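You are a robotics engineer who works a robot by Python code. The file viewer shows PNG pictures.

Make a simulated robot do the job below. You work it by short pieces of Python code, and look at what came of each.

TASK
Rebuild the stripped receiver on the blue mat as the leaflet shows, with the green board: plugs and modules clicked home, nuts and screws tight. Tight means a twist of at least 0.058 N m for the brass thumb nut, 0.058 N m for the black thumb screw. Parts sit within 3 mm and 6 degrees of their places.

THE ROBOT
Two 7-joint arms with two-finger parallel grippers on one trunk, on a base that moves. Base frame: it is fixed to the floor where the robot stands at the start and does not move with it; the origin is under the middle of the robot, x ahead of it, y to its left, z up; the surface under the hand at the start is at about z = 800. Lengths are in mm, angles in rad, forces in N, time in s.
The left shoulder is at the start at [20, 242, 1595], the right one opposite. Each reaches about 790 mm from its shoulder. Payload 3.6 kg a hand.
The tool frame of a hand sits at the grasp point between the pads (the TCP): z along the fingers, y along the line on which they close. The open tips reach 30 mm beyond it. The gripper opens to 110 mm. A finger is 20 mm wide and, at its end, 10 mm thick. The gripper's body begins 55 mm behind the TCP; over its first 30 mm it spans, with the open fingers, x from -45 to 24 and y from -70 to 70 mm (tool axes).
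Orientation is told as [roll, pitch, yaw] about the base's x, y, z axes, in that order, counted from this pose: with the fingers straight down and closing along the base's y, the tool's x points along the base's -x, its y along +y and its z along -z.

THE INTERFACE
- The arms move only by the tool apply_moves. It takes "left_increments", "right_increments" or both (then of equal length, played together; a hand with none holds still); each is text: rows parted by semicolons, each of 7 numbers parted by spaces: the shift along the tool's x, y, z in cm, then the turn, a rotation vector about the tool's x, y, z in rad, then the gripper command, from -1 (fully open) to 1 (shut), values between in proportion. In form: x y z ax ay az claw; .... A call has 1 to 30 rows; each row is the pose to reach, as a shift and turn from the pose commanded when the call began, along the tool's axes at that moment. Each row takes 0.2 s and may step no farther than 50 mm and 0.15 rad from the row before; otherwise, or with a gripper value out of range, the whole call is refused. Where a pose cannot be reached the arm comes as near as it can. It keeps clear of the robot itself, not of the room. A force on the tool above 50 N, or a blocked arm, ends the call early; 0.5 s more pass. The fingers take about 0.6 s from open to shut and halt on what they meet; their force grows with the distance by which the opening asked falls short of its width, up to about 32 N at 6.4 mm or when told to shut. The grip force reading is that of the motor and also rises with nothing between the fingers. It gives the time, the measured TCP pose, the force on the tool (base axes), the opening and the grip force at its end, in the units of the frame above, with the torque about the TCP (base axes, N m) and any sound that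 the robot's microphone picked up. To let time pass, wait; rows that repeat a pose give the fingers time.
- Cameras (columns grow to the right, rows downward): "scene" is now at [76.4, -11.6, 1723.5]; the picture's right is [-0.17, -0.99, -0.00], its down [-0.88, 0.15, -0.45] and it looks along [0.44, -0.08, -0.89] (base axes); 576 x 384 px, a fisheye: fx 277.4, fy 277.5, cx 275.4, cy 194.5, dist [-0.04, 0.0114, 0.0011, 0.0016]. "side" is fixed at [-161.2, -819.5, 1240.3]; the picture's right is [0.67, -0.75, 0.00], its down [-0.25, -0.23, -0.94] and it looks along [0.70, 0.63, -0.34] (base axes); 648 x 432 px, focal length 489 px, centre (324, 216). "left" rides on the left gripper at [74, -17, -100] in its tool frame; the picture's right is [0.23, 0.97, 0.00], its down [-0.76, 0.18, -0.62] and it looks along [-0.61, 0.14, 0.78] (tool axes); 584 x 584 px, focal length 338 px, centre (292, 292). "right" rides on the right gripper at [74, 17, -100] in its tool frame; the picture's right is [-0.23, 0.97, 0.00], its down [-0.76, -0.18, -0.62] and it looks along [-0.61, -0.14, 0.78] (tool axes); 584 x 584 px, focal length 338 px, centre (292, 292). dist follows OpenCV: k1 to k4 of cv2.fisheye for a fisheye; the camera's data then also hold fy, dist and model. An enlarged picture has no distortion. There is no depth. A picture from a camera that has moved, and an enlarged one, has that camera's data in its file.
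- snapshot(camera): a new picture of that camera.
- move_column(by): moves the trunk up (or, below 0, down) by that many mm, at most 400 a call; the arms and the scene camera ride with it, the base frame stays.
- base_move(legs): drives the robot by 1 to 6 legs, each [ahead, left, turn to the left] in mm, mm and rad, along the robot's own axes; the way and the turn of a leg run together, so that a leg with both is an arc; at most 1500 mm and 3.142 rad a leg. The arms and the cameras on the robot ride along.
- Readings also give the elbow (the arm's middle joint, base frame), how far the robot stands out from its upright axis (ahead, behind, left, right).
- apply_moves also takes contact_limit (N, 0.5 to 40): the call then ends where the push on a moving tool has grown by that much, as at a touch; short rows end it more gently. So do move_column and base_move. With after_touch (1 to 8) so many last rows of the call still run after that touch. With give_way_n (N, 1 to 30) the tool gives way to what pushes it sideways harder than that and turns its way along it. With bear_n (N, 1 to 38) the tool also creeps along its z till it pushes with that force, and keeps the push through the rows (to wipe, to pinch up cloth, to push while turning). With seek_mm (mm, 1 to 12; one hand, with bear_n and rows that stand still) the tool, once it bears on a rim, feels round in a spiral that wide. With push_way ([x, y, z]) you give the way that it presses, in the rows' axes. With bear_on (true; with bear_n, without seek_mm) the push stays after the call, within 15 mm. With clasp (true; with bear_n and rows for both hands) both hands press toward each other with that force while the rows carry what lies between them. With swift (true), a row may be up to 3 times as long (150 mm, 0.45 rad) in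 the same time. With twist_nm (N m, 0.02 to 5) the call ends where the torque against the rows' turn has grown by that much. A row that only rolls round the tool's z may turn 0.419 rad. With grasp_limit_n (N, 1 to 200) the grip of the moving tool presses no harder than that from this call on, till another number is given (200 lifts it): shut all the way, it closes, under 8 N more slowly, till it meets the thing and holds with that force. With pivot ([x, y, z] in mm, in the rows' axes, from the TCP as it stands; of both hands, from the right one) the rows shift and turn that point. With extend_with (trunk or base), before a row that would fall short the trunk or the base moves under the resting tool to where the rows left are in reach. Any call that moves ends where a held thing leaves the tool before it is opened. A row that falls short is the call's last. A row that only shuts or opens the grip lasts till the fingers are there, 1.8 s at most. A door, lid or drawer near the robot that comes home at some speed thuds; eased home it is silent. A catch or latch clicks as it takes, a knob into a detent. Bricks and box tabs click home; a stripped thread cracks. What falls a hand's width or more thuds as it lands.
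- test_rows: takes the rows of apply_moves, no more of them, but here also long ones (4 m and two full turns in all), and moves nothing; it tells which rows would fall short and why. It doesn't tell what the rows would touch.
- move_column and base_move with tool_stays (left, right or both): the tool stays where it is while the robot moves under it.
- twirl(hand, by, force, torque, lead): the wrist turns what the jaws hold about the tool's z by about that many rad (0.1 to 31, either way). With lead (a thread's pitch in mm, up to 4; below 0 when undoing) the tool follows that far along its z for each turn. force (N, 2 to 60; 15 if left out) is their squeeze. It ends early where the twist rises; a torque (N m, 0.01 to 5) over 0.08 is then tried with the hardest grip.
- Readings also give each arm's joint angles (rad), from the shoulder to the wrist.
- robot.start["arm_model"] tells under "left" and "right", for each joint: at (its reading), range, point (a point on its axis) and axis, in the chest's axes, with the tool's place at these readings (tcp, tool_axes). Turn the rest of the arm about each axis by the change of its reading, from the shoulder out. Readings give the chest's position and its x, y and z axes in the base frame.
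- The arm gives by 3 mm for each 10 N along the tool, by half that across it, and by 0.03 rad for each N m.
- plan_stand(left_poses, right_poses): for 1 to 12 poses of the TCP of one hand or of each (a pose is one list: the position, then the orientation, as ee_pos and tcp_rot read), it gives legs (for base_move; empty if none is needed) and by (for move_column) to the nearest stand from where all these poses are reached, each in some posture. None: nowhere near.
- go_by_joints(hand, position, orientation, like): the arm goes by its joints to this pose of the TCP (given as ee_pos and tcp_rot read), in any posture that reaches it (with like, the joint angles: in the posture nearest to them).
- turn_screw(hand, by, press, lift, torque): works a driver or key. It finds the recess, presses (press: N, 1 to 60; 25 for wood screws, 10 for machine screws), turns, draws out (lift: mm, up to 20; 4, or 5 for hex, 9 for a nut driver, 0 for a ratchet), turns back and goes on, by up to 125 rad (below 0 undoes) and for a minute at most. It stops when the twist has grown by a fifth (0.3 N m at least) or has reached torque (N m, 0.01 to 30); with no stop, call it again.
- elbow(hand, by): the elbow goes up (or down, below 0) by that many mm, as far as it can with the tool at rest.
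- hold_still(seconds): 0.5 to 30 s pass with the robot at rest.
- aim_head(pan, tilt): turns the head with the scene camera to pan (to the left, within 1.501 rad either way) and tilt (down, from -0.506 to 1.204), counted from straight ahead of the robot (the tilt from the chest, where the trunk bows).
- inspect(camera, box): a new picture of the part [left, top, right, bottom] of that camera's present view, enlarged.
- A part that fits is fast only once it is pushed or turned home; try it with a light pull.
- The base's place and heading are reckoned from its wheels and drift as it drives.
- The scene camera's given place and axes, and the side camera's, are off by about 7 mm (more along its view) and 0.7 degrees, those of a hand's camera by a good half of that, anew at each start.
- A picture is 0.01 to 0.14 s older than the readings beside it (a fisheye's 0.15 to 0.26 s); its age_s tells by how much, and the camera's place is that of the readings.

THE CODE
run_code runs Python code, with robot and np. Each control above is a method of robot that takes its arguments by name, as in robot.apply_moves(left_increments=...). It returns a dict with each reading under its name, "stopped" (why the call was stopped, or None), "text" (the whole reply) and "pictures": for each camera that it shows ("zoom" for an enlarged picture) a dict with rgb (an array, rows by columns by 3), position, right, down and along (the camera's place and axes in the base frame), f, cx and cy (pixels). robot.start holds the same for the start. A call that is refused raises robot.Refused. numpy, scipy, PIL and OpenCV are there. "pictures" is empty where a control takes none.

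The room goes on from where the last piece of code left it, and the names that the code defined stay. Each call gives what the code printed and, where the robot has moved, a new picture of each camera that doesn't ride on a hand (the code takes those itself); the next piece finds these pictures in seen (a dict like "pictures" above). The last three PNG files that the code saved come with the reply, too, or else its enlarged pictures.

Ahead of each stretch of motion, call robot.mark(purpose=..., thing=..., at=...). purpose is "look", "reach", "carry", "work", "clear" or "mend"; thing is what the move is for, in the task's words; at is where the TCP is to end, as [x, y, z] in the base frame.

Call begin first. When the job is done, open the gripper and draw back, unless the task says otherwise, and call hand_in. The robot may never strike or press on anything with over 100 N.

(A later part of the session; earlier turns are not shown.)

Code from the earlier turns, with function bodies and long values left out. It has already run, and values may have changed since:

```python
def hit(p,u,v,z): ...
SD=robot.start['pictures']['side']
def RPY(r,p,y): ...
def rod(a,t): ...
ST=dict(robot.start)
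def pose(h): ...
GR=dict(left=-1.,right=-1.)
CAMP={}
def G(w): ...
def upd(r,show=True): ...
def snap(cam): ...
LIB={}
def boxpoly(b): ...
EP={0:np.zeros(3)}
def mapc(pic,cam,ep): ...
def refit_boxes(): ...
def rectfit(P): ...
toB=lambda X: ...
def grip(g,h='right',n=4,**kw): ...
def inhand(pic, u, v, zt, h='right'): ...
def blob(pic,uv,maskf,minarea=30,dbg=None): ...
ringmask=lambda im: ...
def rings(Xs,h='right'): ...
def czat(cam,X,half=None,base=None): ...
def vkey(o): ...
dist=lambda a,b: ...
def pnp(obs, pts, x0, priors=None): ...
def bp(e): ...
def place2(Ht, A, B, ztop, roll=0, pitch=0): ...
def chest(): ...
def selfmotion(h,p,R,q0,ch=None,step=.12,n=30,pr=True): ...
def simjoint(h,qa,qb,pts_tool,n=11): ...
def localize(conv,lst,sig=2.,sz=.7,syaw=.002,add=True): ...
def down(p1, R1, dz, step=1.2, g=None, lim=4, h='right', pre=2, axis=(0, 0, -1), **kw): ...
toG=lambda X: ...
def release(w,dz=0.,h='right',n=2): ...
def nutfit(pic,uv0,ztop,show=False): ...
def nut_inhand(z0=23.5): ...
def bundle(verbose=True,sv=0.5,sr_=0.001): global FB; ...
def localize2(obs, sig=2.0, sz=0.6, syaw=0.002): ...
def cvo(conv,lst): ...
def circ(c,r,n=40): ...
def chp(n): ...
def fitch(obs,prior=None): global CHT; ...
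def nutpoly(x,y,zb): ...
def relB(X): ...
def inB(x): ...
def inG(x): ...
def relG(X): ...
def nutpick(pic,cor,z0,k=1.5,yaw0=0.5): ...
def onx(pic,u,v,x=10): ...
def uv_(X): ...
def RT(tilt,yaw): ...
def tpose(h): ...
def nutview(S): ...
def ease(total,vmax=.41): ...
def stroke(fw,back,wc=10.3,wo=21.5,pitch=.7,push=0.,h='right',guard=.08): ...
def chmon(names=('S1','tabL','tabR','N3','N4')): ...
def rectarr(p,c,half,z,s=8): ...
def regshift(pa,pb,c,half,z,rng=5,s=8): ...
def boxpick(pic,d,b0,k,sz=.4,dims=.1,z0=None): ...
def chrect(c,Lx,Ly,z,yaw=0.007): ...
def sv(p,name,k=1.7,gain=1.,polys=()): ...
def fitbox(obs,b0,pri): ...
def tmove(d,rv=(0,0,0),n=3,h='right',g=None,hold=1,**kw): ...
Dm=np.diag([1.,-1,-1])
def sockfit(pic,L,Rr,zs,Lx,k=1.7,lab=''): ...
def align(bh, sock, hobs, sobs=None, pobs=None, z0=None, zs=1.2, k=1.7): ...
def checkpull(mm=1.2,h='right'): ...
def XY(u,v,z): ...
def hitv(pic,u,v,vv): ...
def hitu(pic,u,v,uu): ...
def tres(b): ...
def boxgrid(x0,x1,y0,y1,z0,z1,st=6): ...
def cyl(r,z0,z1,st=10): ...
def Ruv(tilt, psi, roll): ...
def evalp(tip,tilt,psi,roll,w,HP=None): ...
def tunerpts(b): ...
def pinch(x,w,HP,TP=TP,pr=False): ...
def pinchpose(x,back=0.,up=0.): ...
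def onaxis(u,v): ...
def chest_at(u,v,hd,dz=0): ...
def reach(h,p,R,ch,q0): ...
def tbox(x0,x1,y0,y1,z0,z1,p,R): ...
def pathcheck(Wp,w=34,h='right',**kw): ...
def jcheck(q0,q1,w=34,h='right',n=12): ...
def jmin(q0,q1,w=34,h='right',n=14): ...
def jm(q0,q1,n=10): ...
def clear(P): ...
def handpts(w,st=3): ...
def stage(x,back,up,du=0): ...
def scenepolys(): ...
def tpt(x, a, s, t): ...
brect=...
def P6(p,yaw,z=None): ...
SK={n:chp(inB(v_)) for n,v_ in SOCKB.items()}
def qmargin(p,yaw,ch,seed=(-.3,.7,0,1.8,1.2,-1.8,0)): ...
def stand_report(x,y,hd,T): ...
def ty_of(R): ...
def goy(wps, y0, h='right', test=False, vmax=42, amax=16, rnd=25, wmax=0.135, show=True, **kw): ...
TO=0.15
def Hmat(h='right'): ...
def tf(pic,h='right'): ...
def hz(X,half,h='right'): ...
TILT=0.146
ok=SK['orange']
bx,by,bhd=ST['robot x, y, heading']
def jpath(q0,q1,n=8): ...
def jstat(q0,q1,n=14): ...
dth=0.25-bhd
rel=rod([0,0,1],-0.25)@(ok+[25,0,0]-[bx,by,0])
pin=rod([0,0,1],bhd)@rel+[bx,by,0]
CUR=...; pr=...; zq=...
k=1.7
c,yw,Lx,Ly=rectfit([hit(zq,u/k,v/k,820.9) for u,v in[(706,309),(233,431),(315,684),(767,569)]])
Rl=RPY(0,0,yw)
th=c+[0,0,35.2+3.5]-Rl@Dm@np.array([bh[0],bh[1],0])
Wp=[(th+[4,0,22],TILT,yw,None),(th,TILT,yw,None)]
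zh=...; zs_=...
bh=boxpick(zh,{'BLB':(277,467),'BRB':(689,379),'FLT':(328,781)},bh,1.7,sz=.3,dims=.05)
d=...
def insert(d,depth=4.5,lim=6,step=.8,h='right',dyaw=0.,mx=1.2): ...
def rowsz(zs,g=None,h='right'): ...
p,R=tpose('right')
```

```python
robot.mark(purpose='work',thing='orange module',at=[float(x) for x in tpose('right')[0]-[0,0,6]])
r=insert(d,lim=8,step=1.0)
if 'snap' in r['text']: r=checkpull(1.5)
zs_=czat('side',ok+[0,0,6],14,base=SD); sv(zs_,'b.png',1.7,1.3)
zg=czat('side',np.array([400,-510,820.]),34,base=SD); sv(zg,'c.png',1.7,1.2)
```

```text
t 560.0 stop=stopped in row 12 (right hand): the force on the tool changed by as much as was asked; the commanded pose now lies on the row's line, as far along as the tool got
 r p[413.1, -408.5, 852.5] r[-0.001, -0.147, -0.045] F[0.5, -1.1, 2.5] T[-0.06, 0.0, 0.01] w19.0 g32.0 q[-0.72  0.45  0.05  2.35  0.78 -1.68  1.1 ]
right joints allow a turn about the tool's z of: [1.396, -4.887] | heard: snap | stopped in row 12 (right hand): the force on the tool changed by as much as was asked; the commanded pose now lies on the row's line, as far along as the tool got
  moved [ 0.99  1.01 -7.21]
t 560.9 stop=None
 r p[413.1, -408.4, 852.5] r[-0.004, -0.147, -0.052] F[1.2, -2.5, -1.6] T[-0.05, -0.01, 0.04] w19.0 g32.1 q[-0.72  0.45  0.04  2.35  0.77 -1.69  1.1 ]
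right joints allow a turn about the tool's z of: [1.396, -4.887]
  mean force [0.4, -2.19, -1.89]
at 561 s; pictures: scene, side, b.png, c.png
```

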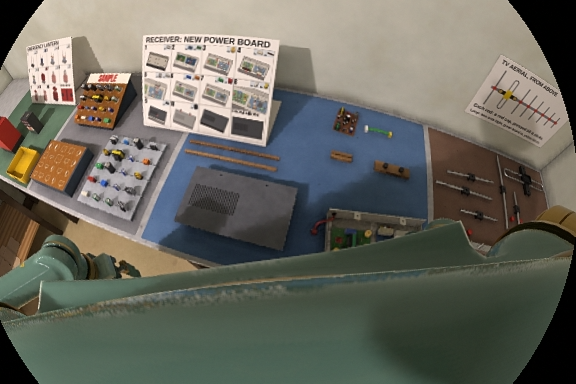

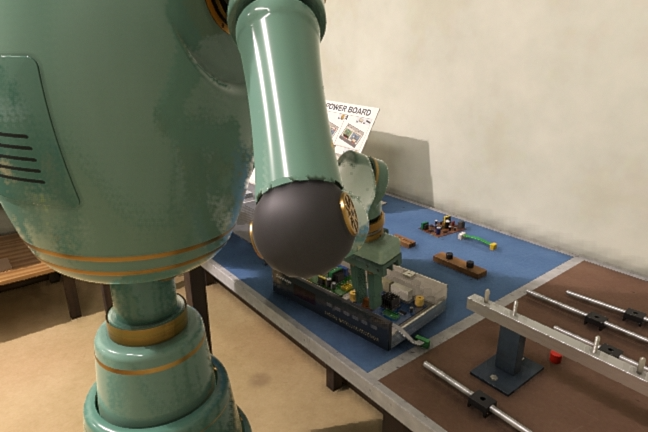

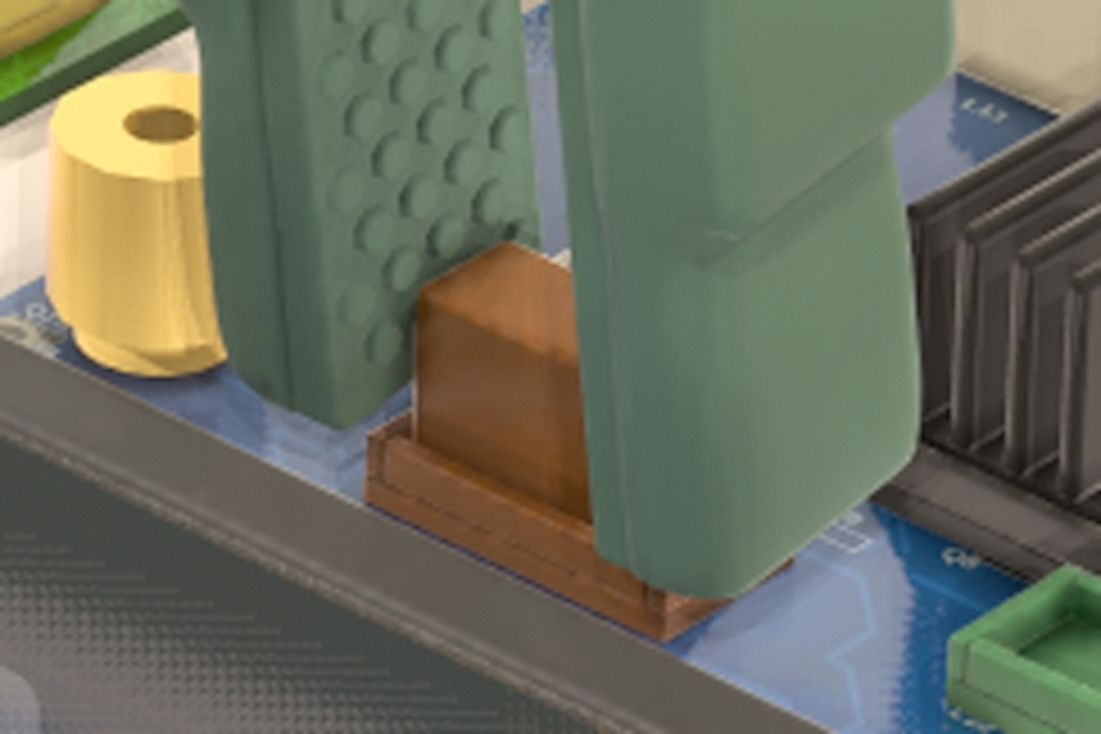

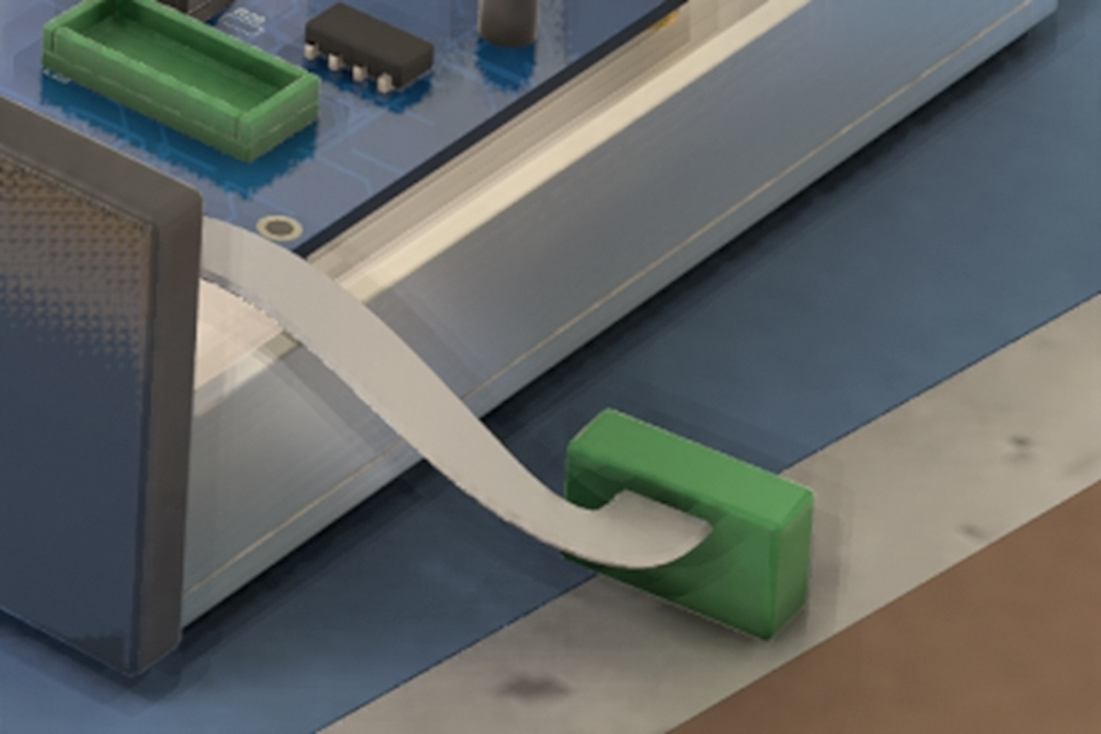

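```python
bg=fitbox([(LIB['r31_gp'],1.6,{'FRT':(301,548),'FLT':(554,436),'BLT':(638,543),'BRT':(388,648),'FLB':(621,362),'FRB':(364,483)})],[405,-530,-.05,7.4,21.6,800.5,812.8],{5:(800.4,.4),3:(7.4,.2),4:(21.6,.2)})
bg2=fitbox([(zg,1.7,{'FLT':(566,444),'BLT':(610,406),'BRT':(816,492),'FRT':(776,533),'FRB':(771,641),'BRB':(808,602)})],bg,{5:(800.4,.3),3:(7.4,.2),4:(21.6,.2)})
print('wall outer foot',hit(zg,600/1.7,335/1.7,800.8),hit(zg,300/1.7,548/1.7,800.8))
print('ribbon root',chp(np.array([374,-465,830.])),'socket',SK['green'])
p,R=tpose('right'); Rg=RPY(0,0,bg[2]); hg=np.array([bg[0],bg[1],868.])+Rg[:,0]*3.5
WG=[(p+[-3,0,28],TILT,-.05,None),(p+[0,-25,42],.1,-.05,G(32)),(hg+[0,10,24],0,bg[2],None),(hg,0,bg[2],None)]
goy(WG,0.,test=True,rnd=15); goy(WG+[(hg-[0,0,33],0,bg[2],None)],0.,test=True,rnd=15)
```

```text
box [ 406.676 -521.446    0.066    7.532   21.926  800.568  811.778] res [-1.5  0.8 -0.2  0.4  0.9 -1.4  0.4 -0.4 -1.8  2.4  2.2 -2.1  0.4  0.7  1.6]
  box [ 405.549 -522.522    0.036    7.532   21.678  800.414  812.341] res [ 0.9 -0.1 -0.6  0.6  0.3  0.5  0.6 -0.9 -1.1 -0.2 -0.2  0.1  0.   0.7  0.4]
wall outer foot [ 434.237 -496.023  800.8  ] [ 385.359 -493.45   800.8  ]
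ribbon root [ 361.815 -476.806  830.   ] socket [ 422.495 -450.95   820.9  ]
7 rows: every row is in reach
7 rows: every row is in reach
at 561 s; pictures: scene, side
```

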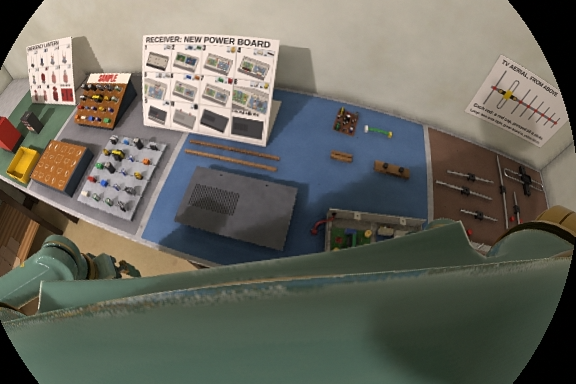

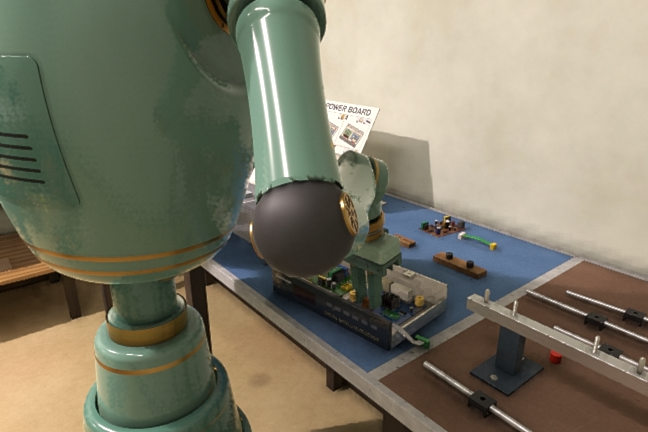

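```python
zb_=czat('side',np.array([435,-585,895.]),40,base=SD)
beam=[[np.array([427,-570,899.]),np.array([443,-570,899.])],[np.array([433,-585,918.])]]
sv(zb_,'a.png',1.5,1.,beam)
sc=mapc(snap('scene'),'scene',CUR)
TG=0.2; Rg=RT(TG,bg2[2]); tgp=np.array([406,-522,812.4-6.5])+RPY(0,0,bg2[2])[:,0]*2.5-Rg[:,2]*30; hg=tgp-Rg[:,2]*30
P=handpts(28)['body']@Rg.T+tgp; m=P[:,1]<-555; print('body rear x where y<-555 and z<925:',P[m&(P[:,2]<925),0].max(),'min y',P[:,1].min(),'min z',P[:,2].min())
p,R=tpose('right')
WG=[(p+[-3,0,28],TILT,-.05,None),(p+[-4,-25,42],TG,-.03,G(28)),(hg+[-3,10,24],TG,bg2[2],None),(hg,TG,bg2[2],None)]
goy(WG+[(tgp,TG,bg2[2],None)],0.,test=True,rnd=15)
```

```text
body rear x where y<-555 and z<925: 412.12610954764347 min y -579.3127722129535 min z 884.4375951774241
7 rows: every row is in reach
at 561 s; pictures: scene, side, a.png
```

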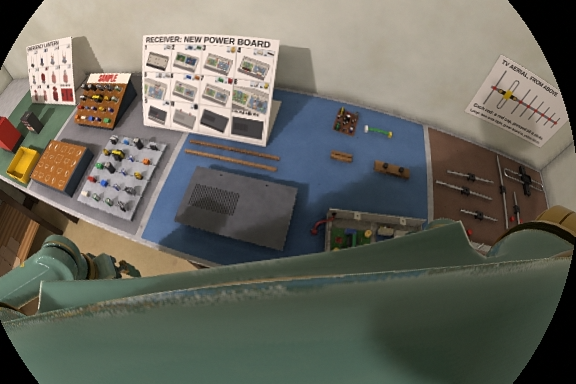

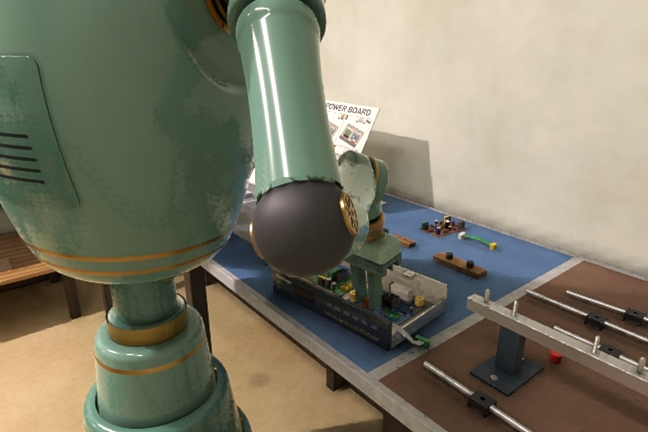

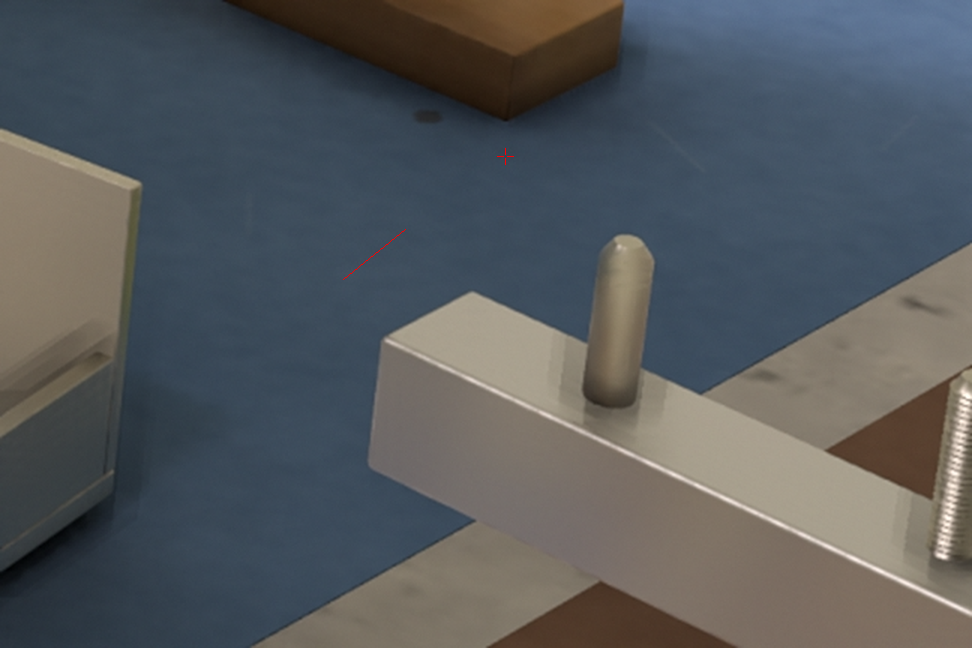

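```python
zst=czat('side',np.array([420,-640,830.]),54,base=SD); sv(zst,'a.png',1.5,1.3)
for z in (880,890,899): print(z,hit(zb_,384/1.5,340/1.5,z),hit(zb_,472/1.5,291/1.5,z),np.linalg.norm(hit(zb_,384/1.5,340/1.5,z)-hit(zb_,472/1.5,291/1.5,z)))
sdp=mapc(SD,'side',0)
print([uv_(hit(sdp,u,v,804)) for u,v in[(470,371),(515,348),(542,368),(510,393)]])
```

```text
880 [ 449.203 -566.235  880.   ] [ 467.237 -568.916  880.   ] 18.232586814712178
890 [ 432.429 -573.392  890.   ] [ 449.966 -575.999  890.   ] 17.72919221495941
899 [ 417.333 -579.833  899.   ] [ 434.421 -582.374  899.   ] 17.276137075181815
[array([ 487.1, -532.8,  804. ]), array([ 583.4, -543.3,  804. ]), array([ 570.2, -592.4,  804. ]), array([ 489.9, -592.1,  804. ])]
at 561 s; pictures: a.png
```

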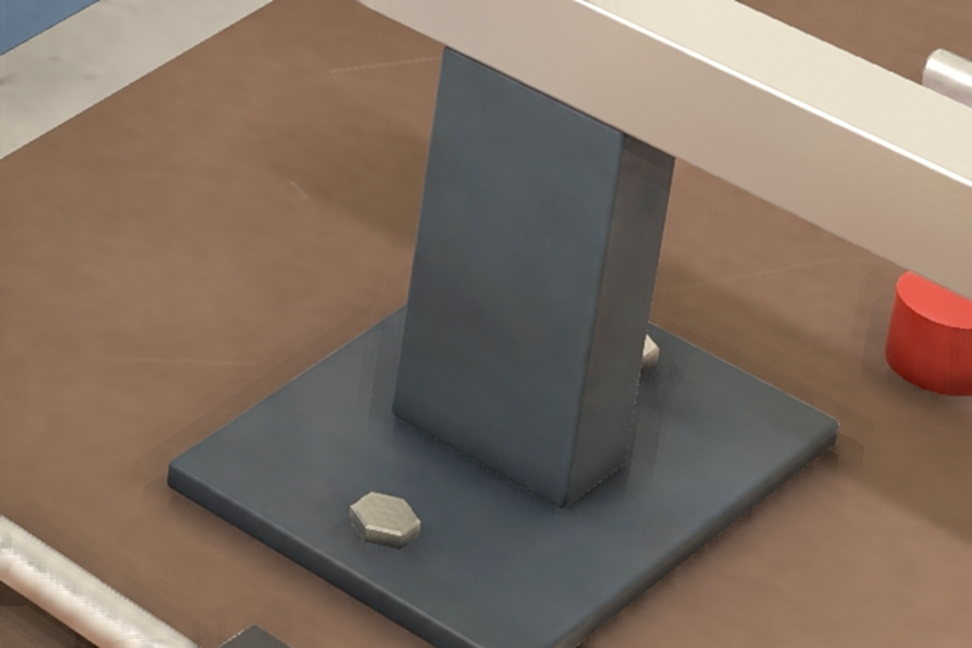

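```python
p,R=tpose('right')
robot.mark(purpose='clear',thing='orange module',at=[float(p[0]),float(p[1]),885.])
r=robot.apply_moves(right_increments=rowsz([0.8])+'; '+rowsz([0.8,0.8],g=G(26))); GR['right']=G(26); upd(r)
p,R=tpose('right')
WG=[(p+[-3,0,28],TILT,-.05,None),(p+[-4,-25,42],TG,-.03,None),(hg+[-3,10,24],TG,bg2[2],G(29.5)),(hg,TG,bg2[2],None)]
robot.mark(purpose='reach',thing='green plug',at=[float(x) for x in tgp])
r=goy(WG,0.,rnd=15,vmax=32,amax=12); TILT=TG
zq=czat('right',np.array([406,-522,807.]),50); sv(zq,'a.png',1.7,1.2,boxpoly(bg2)); sv(mapc(CAMP['right'],'right',CUR),'b.png',1.5,1.1)
```

```text
t 561.8 stop=None
 r p[412.7, -409.3, 854.3] r[0.006, -0.149, -0.054] F[-0.5, -0.5, 0.6] T[0.02, -0.01, 0.01] w25.9 g0.0 q[-0.72  0.45  0.05  2.35  0.78 -1.68  1.1 ]
right joints allow a turn about the tool's z of: [1.396, -4.887]
t 563.9 stop=None
 r p[391.1, -521.4, 864.3] r[-0.004, -0.197, 0.037] F[1.1, -0.1, 0.1] T[-0.02, 0.0, 0.0] w29.9 g0.1 q[-0.98  0.38  0.48  2.26  0.97 -1.36  0.52]
right joints allow a turn about the tool's z of: [2.094, -3.84]
  cam-pose [ 391.   -522.69  863.98] [0.199 0.039] err [-0.59 -0.17 -0.73]
at 564 s; pictures: scene, side, a.png, b.png
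```

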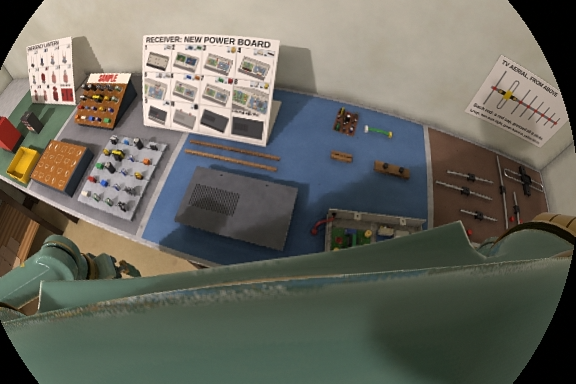

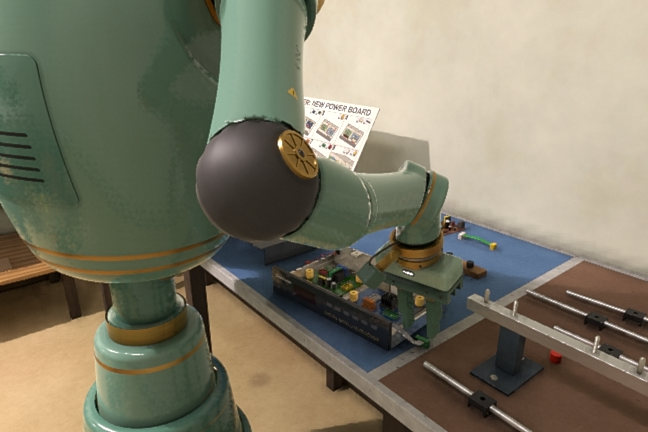

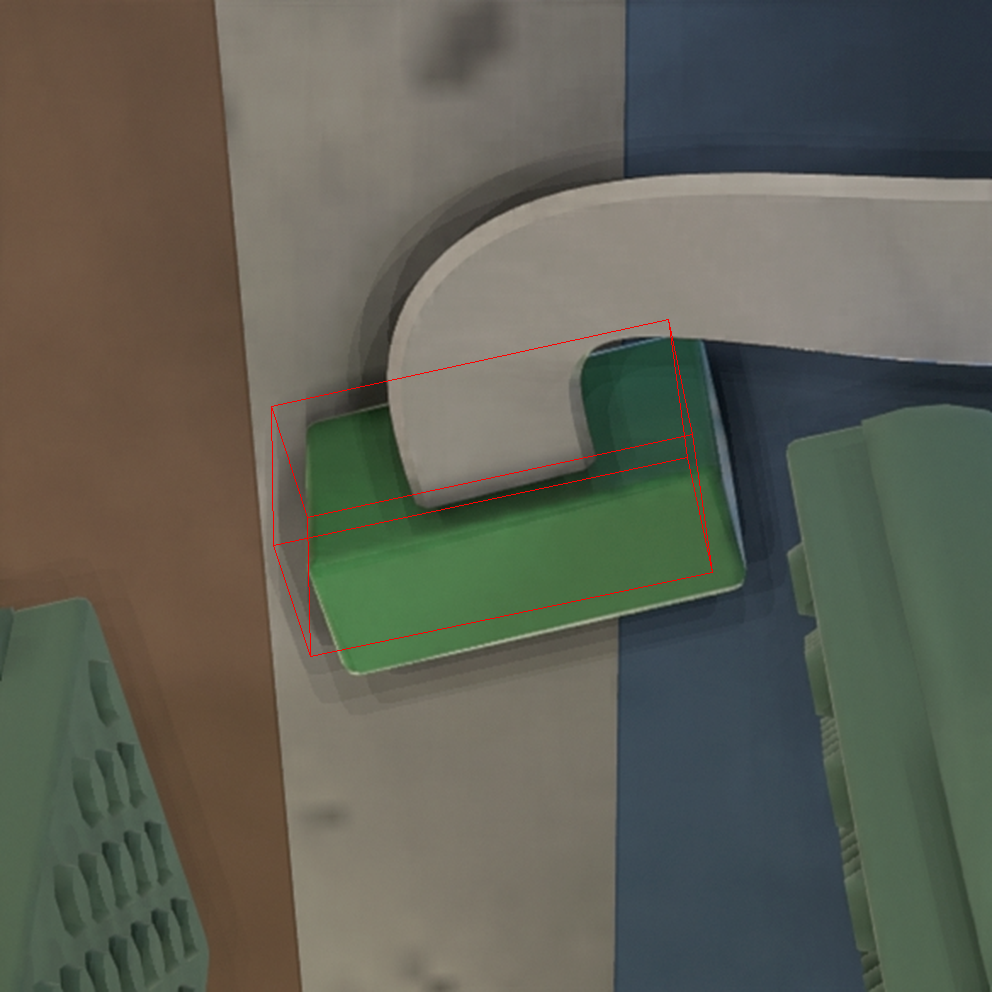

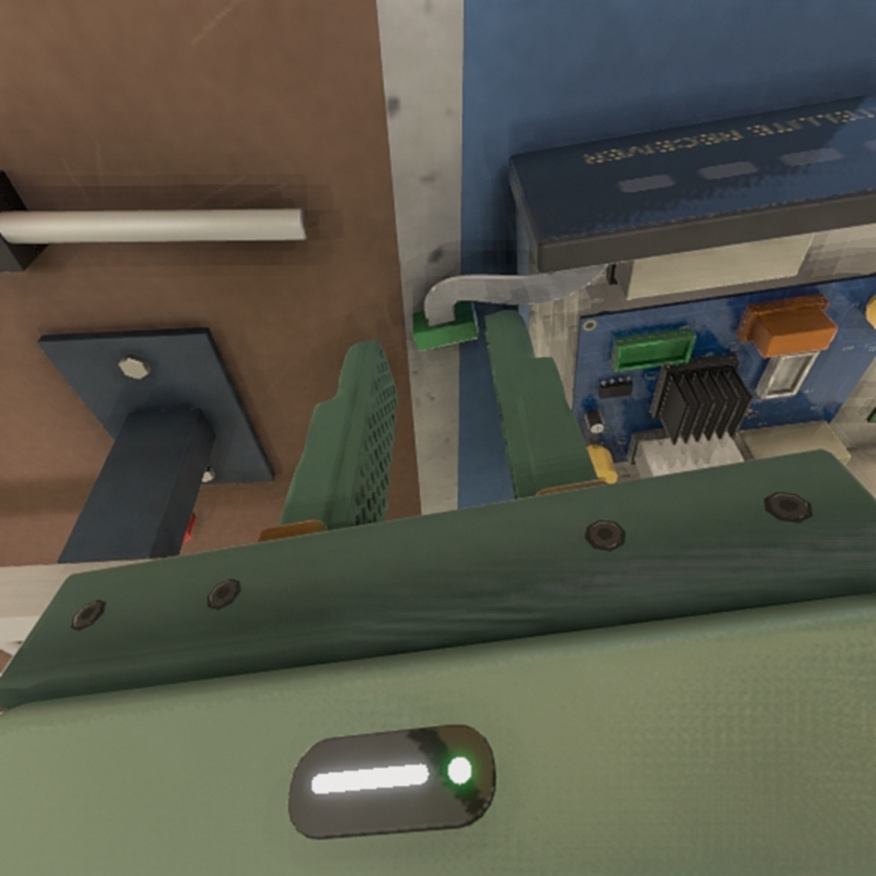

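```python
b=boxpick(zq,{'FRB':(307,426),'FRT':(309,573),'FLT':(716,478),'BRT':(347,678),'BLT':(745,586)},bg2,1.7,sz=.6,dims=.2)
Rg=RT(TG,b[2]); tgp=np.array([b[0],b[1]-.5,b[6]-6.3])+RPY(0,0,b[2])[:,0]*2.0-Rg[:,2]*30
r=goy([(tgp-Rg[:,2]*14,TG,b[2],G(26.3)),(tgp,TG,b[2],None)],0.,vmax=9,amax=5,rnd=6,contact_limit=3)
bh=np.array([-8,0,0,b[3],b[4],-35.1,-23.1]); zh=hz([-6,0,-30],55); sv(zh,'a.png',1.7,1.2,boxpoly(bh)); sv(czat('side',np.array([400,-510,835.]),50,base=SD),'b.png',1.5,1.2)
```

```text
box [ 407.1   -521.052    0.059    7.411   21.566  800.392  812.456] res [-0.5  1.4 -0.1 -1.   0.6 -0.8  0.2 -0.2 -0.3  0.7 -0.6 -0.6  0.9 -0. ]
t 565.7 stop=None
 r p[399.7, -520.7, 834.5] r[0.005, -0.195, 0.056] F[-0.8, -0.2, 0.3] T[-0.01, 0.02, 0.03] w26.6 g0.0 q[-0.91  0.39  0.42  2.16  0.94 -1.31  0.46]
right joints allow a turn about the tool's z of: [1.92, -4.014]
  cam-pose [ 398.81 -520.87  835.88] [0.196 0.06 ] err [-0.34  1.15  0.32]
at 566 s; pictures: scene, side, a.png, b.png
```

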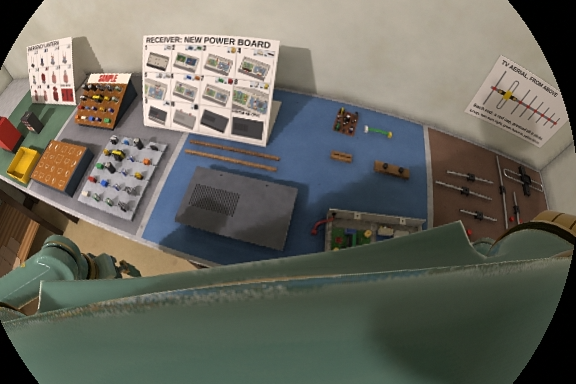

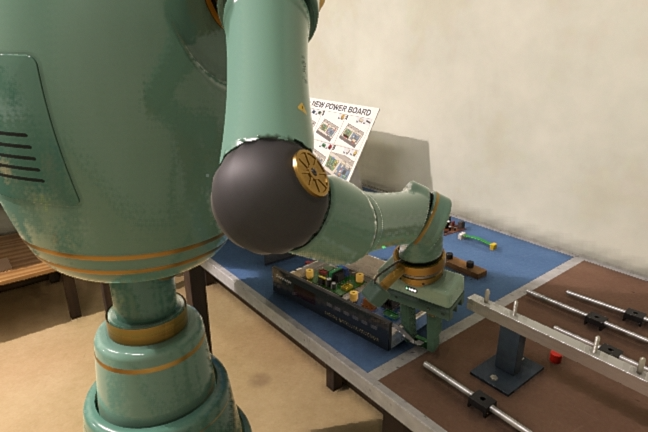

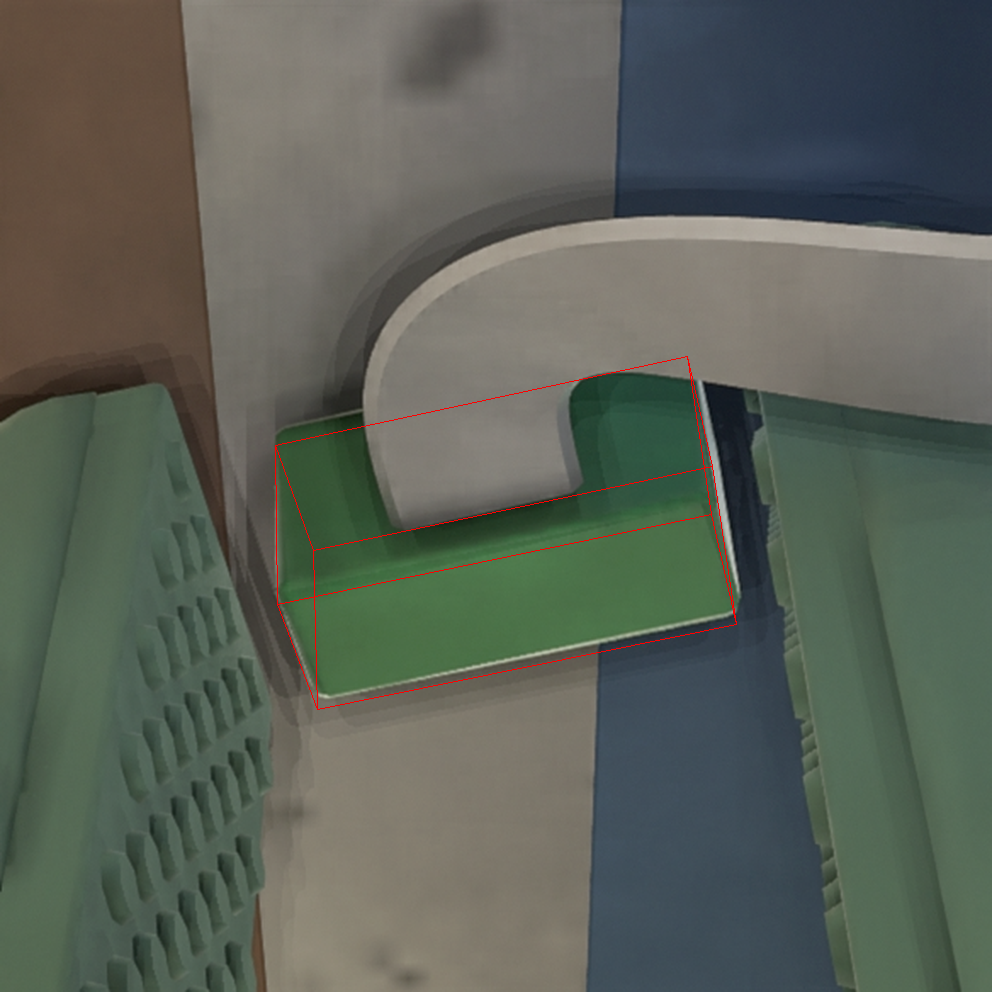

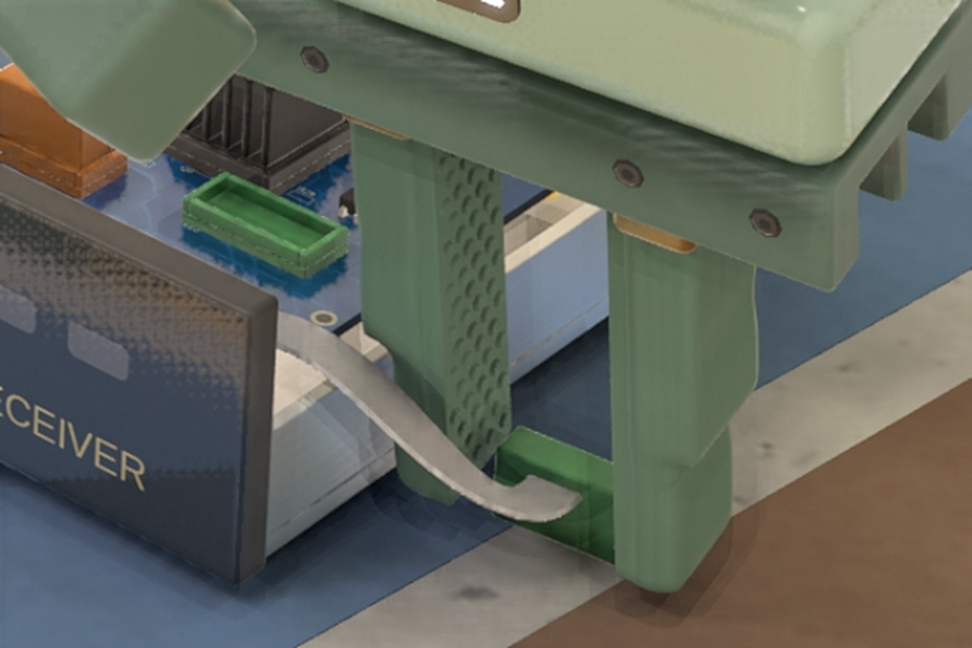

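```python
r=grip(1.,n=1)
zh=hz([-6,0,-30],55); sv(zh,'a.png',1.7,1.2,boxpoly(bh))
gk=SK['green']+[0.6,0.4,0]; yw=-0.052; bh[0]=-7.3
th=gk+[0,0,35.1+5]-RPY(0,0,yw)@Dm@np.array([bh[0],bh[1],0])+[-1,0,0]; print(th)
robot.mark(purpose='carry',thing='green plug',at=[float(x) for x in th-[0,0,7]])
p,R=tpose('right')
Wp=[(p+[-3,0,34],TG,b[2],None),(np.array([400,-480,873.]),TG,0,None),(th+[-3,-2,10],TG,yw,None),(th,TG,yw,None)]
if 20<ST['right_gripper_width']<22.5 and goy(Wp,0.,test=True,vmax=14,amax=7,rnd=12):
    r=goy(Wp,0.,vmax=14,amax=7,rnd=12,contact_limit=4)
    zh=hz([-6,0,-35],50); sv(zh,'b.png',1.7,1.2,boxpoly(bh)); zs_=czat('side',gk+[0,0,6],15,base=SD); sv(zs_,'c.png',1.7,1.3)
```

```text
t 566.3 stop=None
 r p[399.8, -520.6, 834.5] r[0.005, -0.195, 0.056] F[0.4, 0.3, -0.2] T[-0.02, -0.01, -0.02] w21.2 g32.2 q[-0.91  0.39  0.42  2.16  0.94 -1.31  0.46]
right joints allow a turn about the tool's z of: [1.92, -4.014]
[ 414.805 -450.171  861.   ]
10 rows: every row is in reach
t 571.1 stop=None
 r p[415.5, -451.3, 860.7] r[0.001, -0.205, -0.058] F[0.6, -0.9, 0.3] T[-0.03, 0.0, -0.02] w21.2 g32.6 q[-0.79  0.3   0.28  2.34  0.81 -1.59  0.81]
right joints allow a turn about the tool's z of: [1.047, -4.887]
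  cam-pose [ 418.2  -453.04  861.14] [ 0.206 -0.056] err [ 3.4  -2.86  0.14]
at 571 s; pictures: scene, side, a.png, b.png, c.png
```

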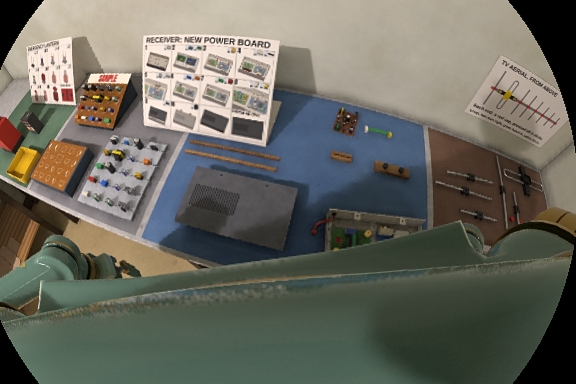

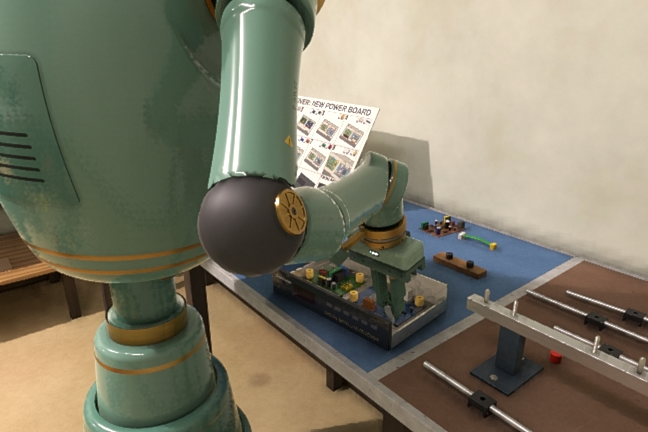

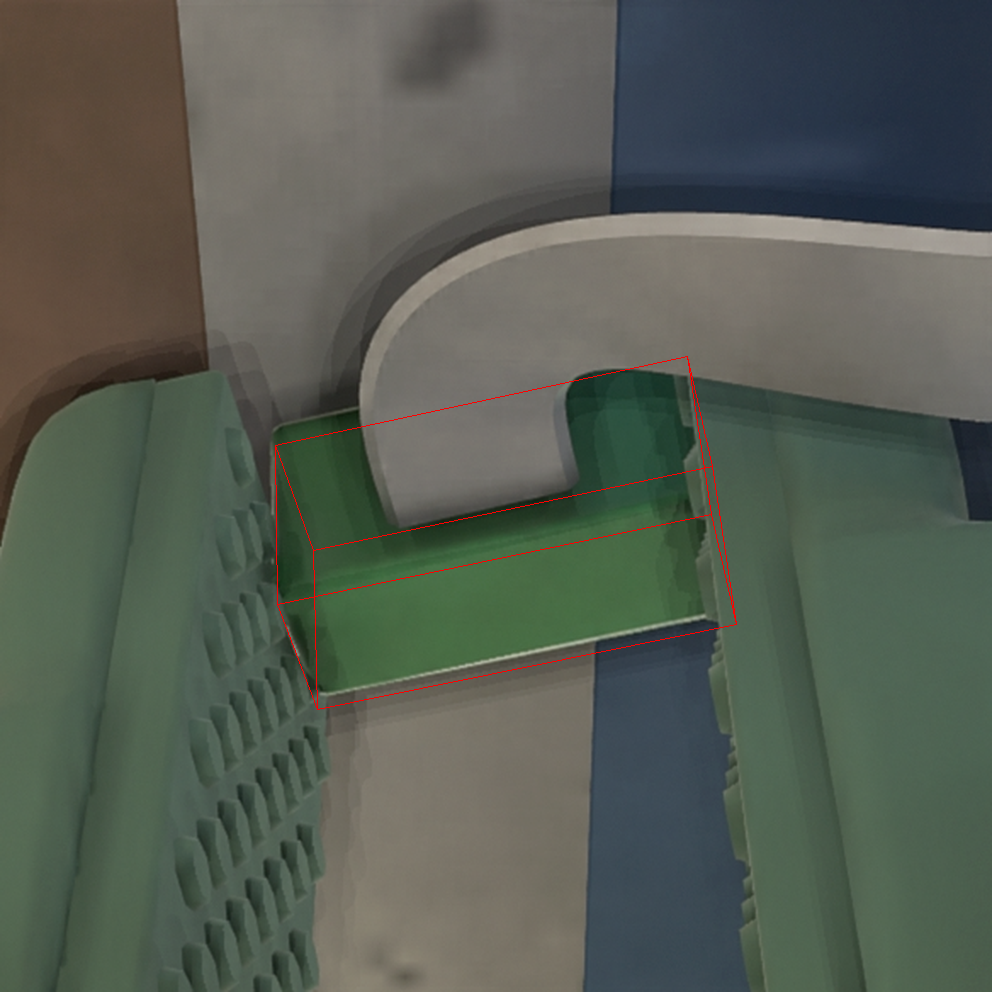

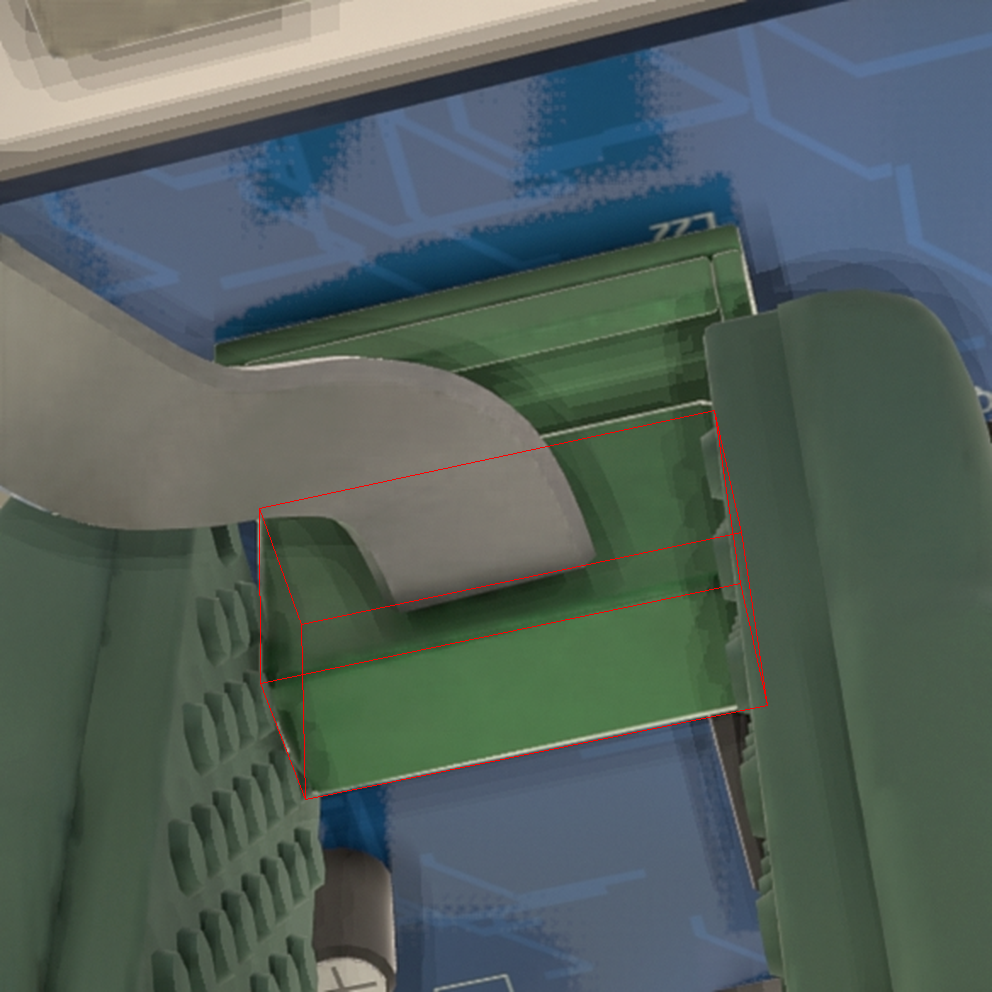

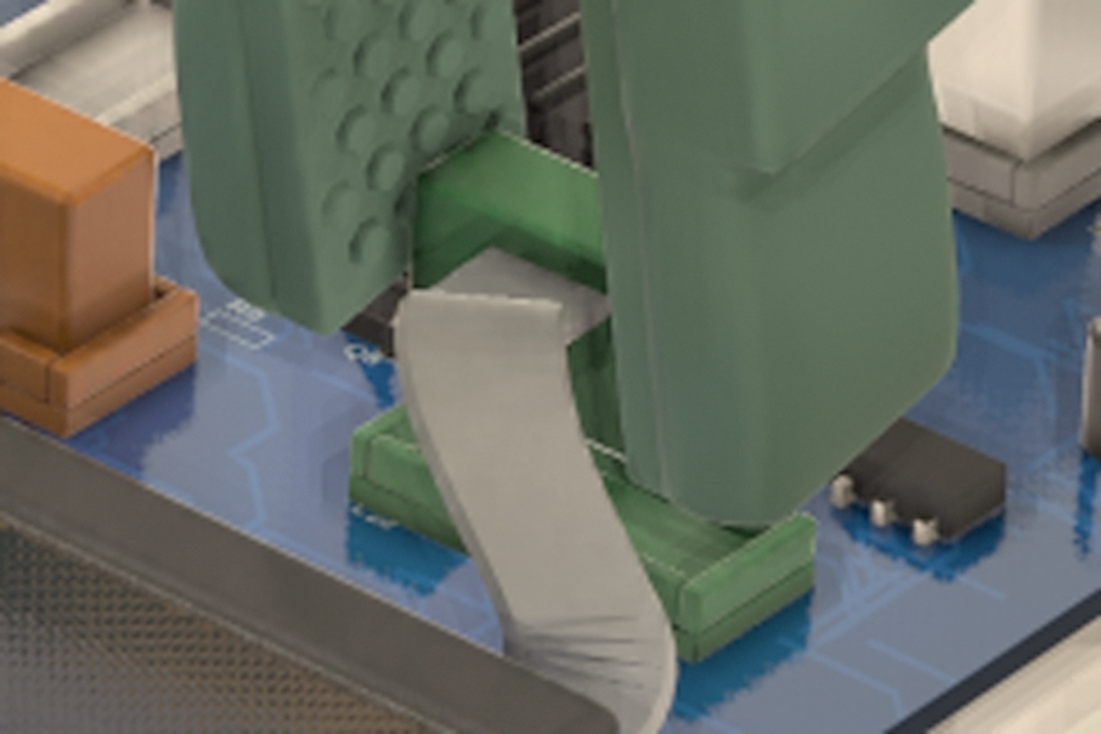

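```python
bh=fitbox([(zh,1.7,{'BRB':(709,400),'FLT':(307,795)})],bh,{2:(0,.003),3:(7.41,.05),4:(21.55,.05),5:(-34.9,.3),6:(-22.9,.3)})
d,dy_=align(bh,(11.6,25.9,1.8),(zh,{'BRo':(746,278),'BRi':(718,310)}),(zs_,{'BLo':(695,593),'BRo':(351,434),'FLo':(817,518)}),{'BRT':(418,177),'FRT':(505,130)},z0=-39.9)
A=hit(zh,215/1.7,345/1.7,-44.9);B=hit(zh,738/1.7,226/1.7,-44.9); print(A,B,(A+B)/2,np.linalg.norm(A-B),np.arctan2(-(A-B)[0],(A-B)[1]))
```

```text
box [ -6.745  -0.041   0.001   7.418  21.524 -35.098 -22.843] res [ 1.3  0.2 -1.3 -0.1  0.5  0.2 -0.5 -0.7  0.2]
socket [ -5.987  -0.452 -40.011  -0.005] offset H [ 0.76 -0.41 -4.91] dyaw -0.006 res [ 0.8 -1.6 -0.7  1.5  1.   1.2 -1.2 -1.7  0.3  0.4  1.9 -0.1 -2.   0.1 -0.1]
[ -1.201  12.226 -44.9  ] [ -1.062 -13.31  -44.9  ] [ -1.131  -0.542 -44.9  ] 25.535713162226376 0.005433310408388216
at 571 s; pictures: none, as the robot has not moved
```

```python
M=rod([0,1,0],TILT); r=tmove(M@[0.65,0.42,3.4],n=2,hold=0,contact_limit=3)
zh=hz([-6,0,-35],50); sv(zh,'b.png',1.7,1.2,boxpoly(bh)); zs_=czat('side',gk+[0,0,6],15,base=SD); sv(zs_,'c.png',1.7,1.3)
```

```text
t 571.8 stop=None
 r p[414.5, -450.2, 858.9] r[0.001, -0.205, -0.058] F[-0.3, -0.2, -0.4] T[0.03, -0.01, 0.0] w21.2 g31.8 q[-0.79  0.3   0.27  2.33  0.8  -1.58  0.8 ]
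right joints allow a turn about the tool's z of: [1.047, -4.887]
at 572 s; pictures: scene, side, b.png, c.png
```

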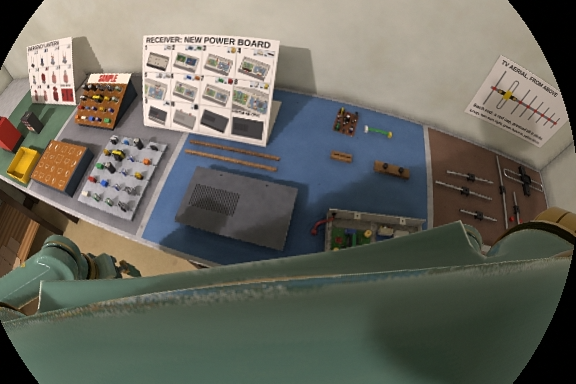

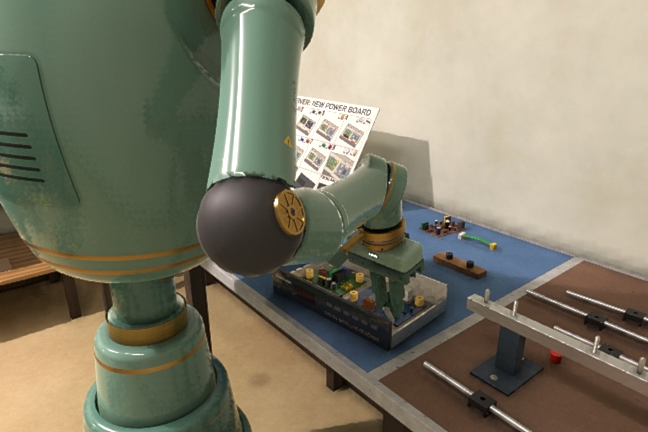

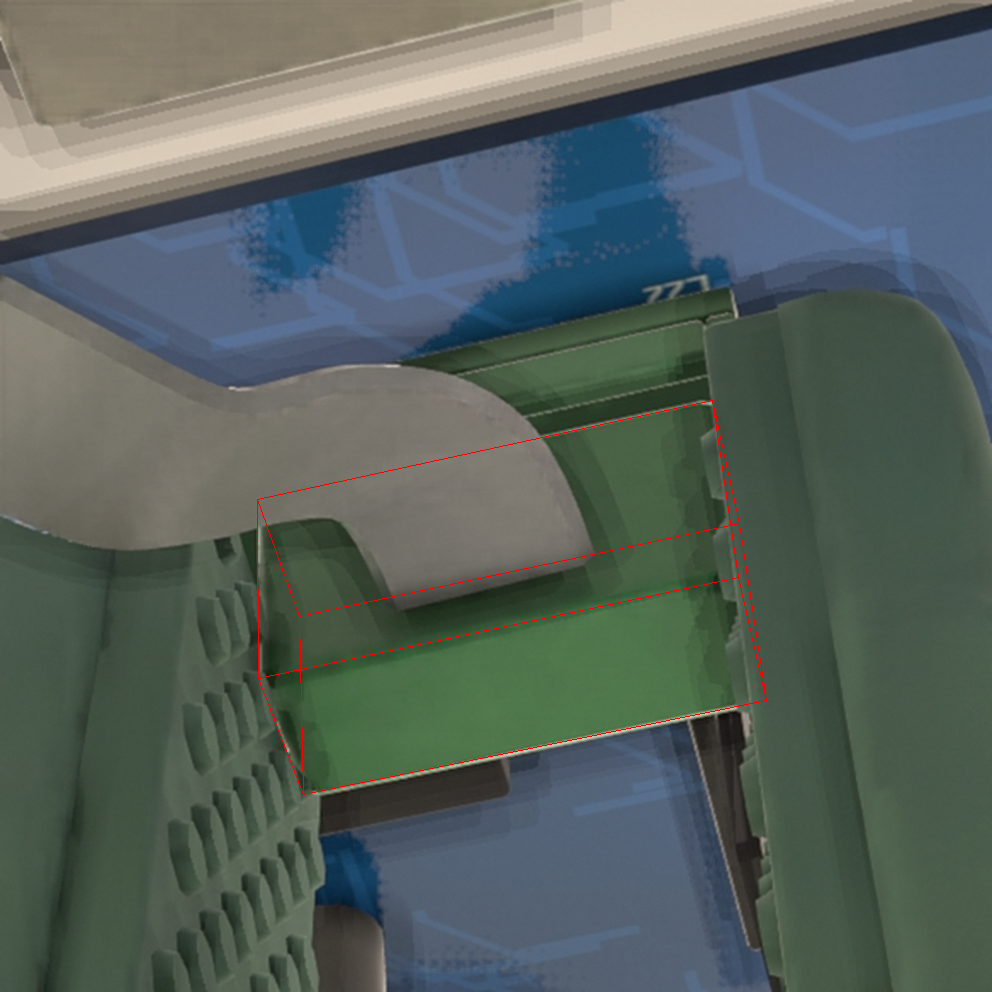

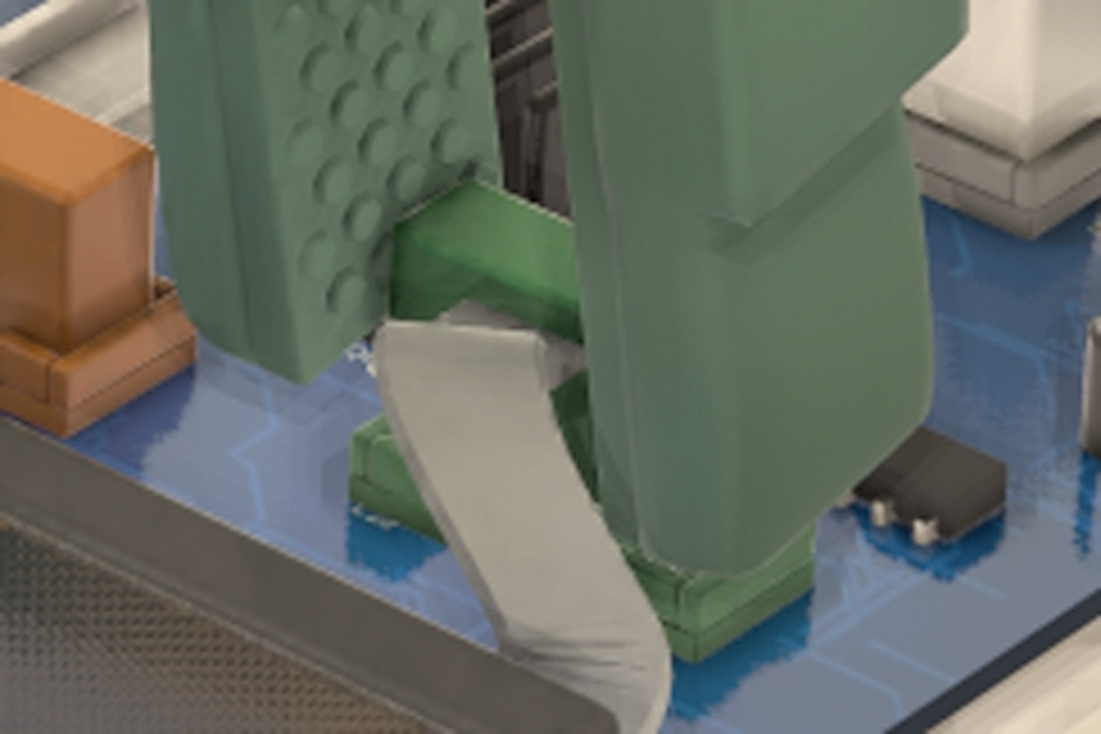

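```python
sv(zh,'a.png',1.7,1.3); sv(zs_,'b.png',1.7,1.3)
print(zh['rgb'].shape,zs_['rgb'].shape)
```

```text
(584, 584, 3) (432, 648, 3)
at 572 s; pictures: a.png, b.png
```

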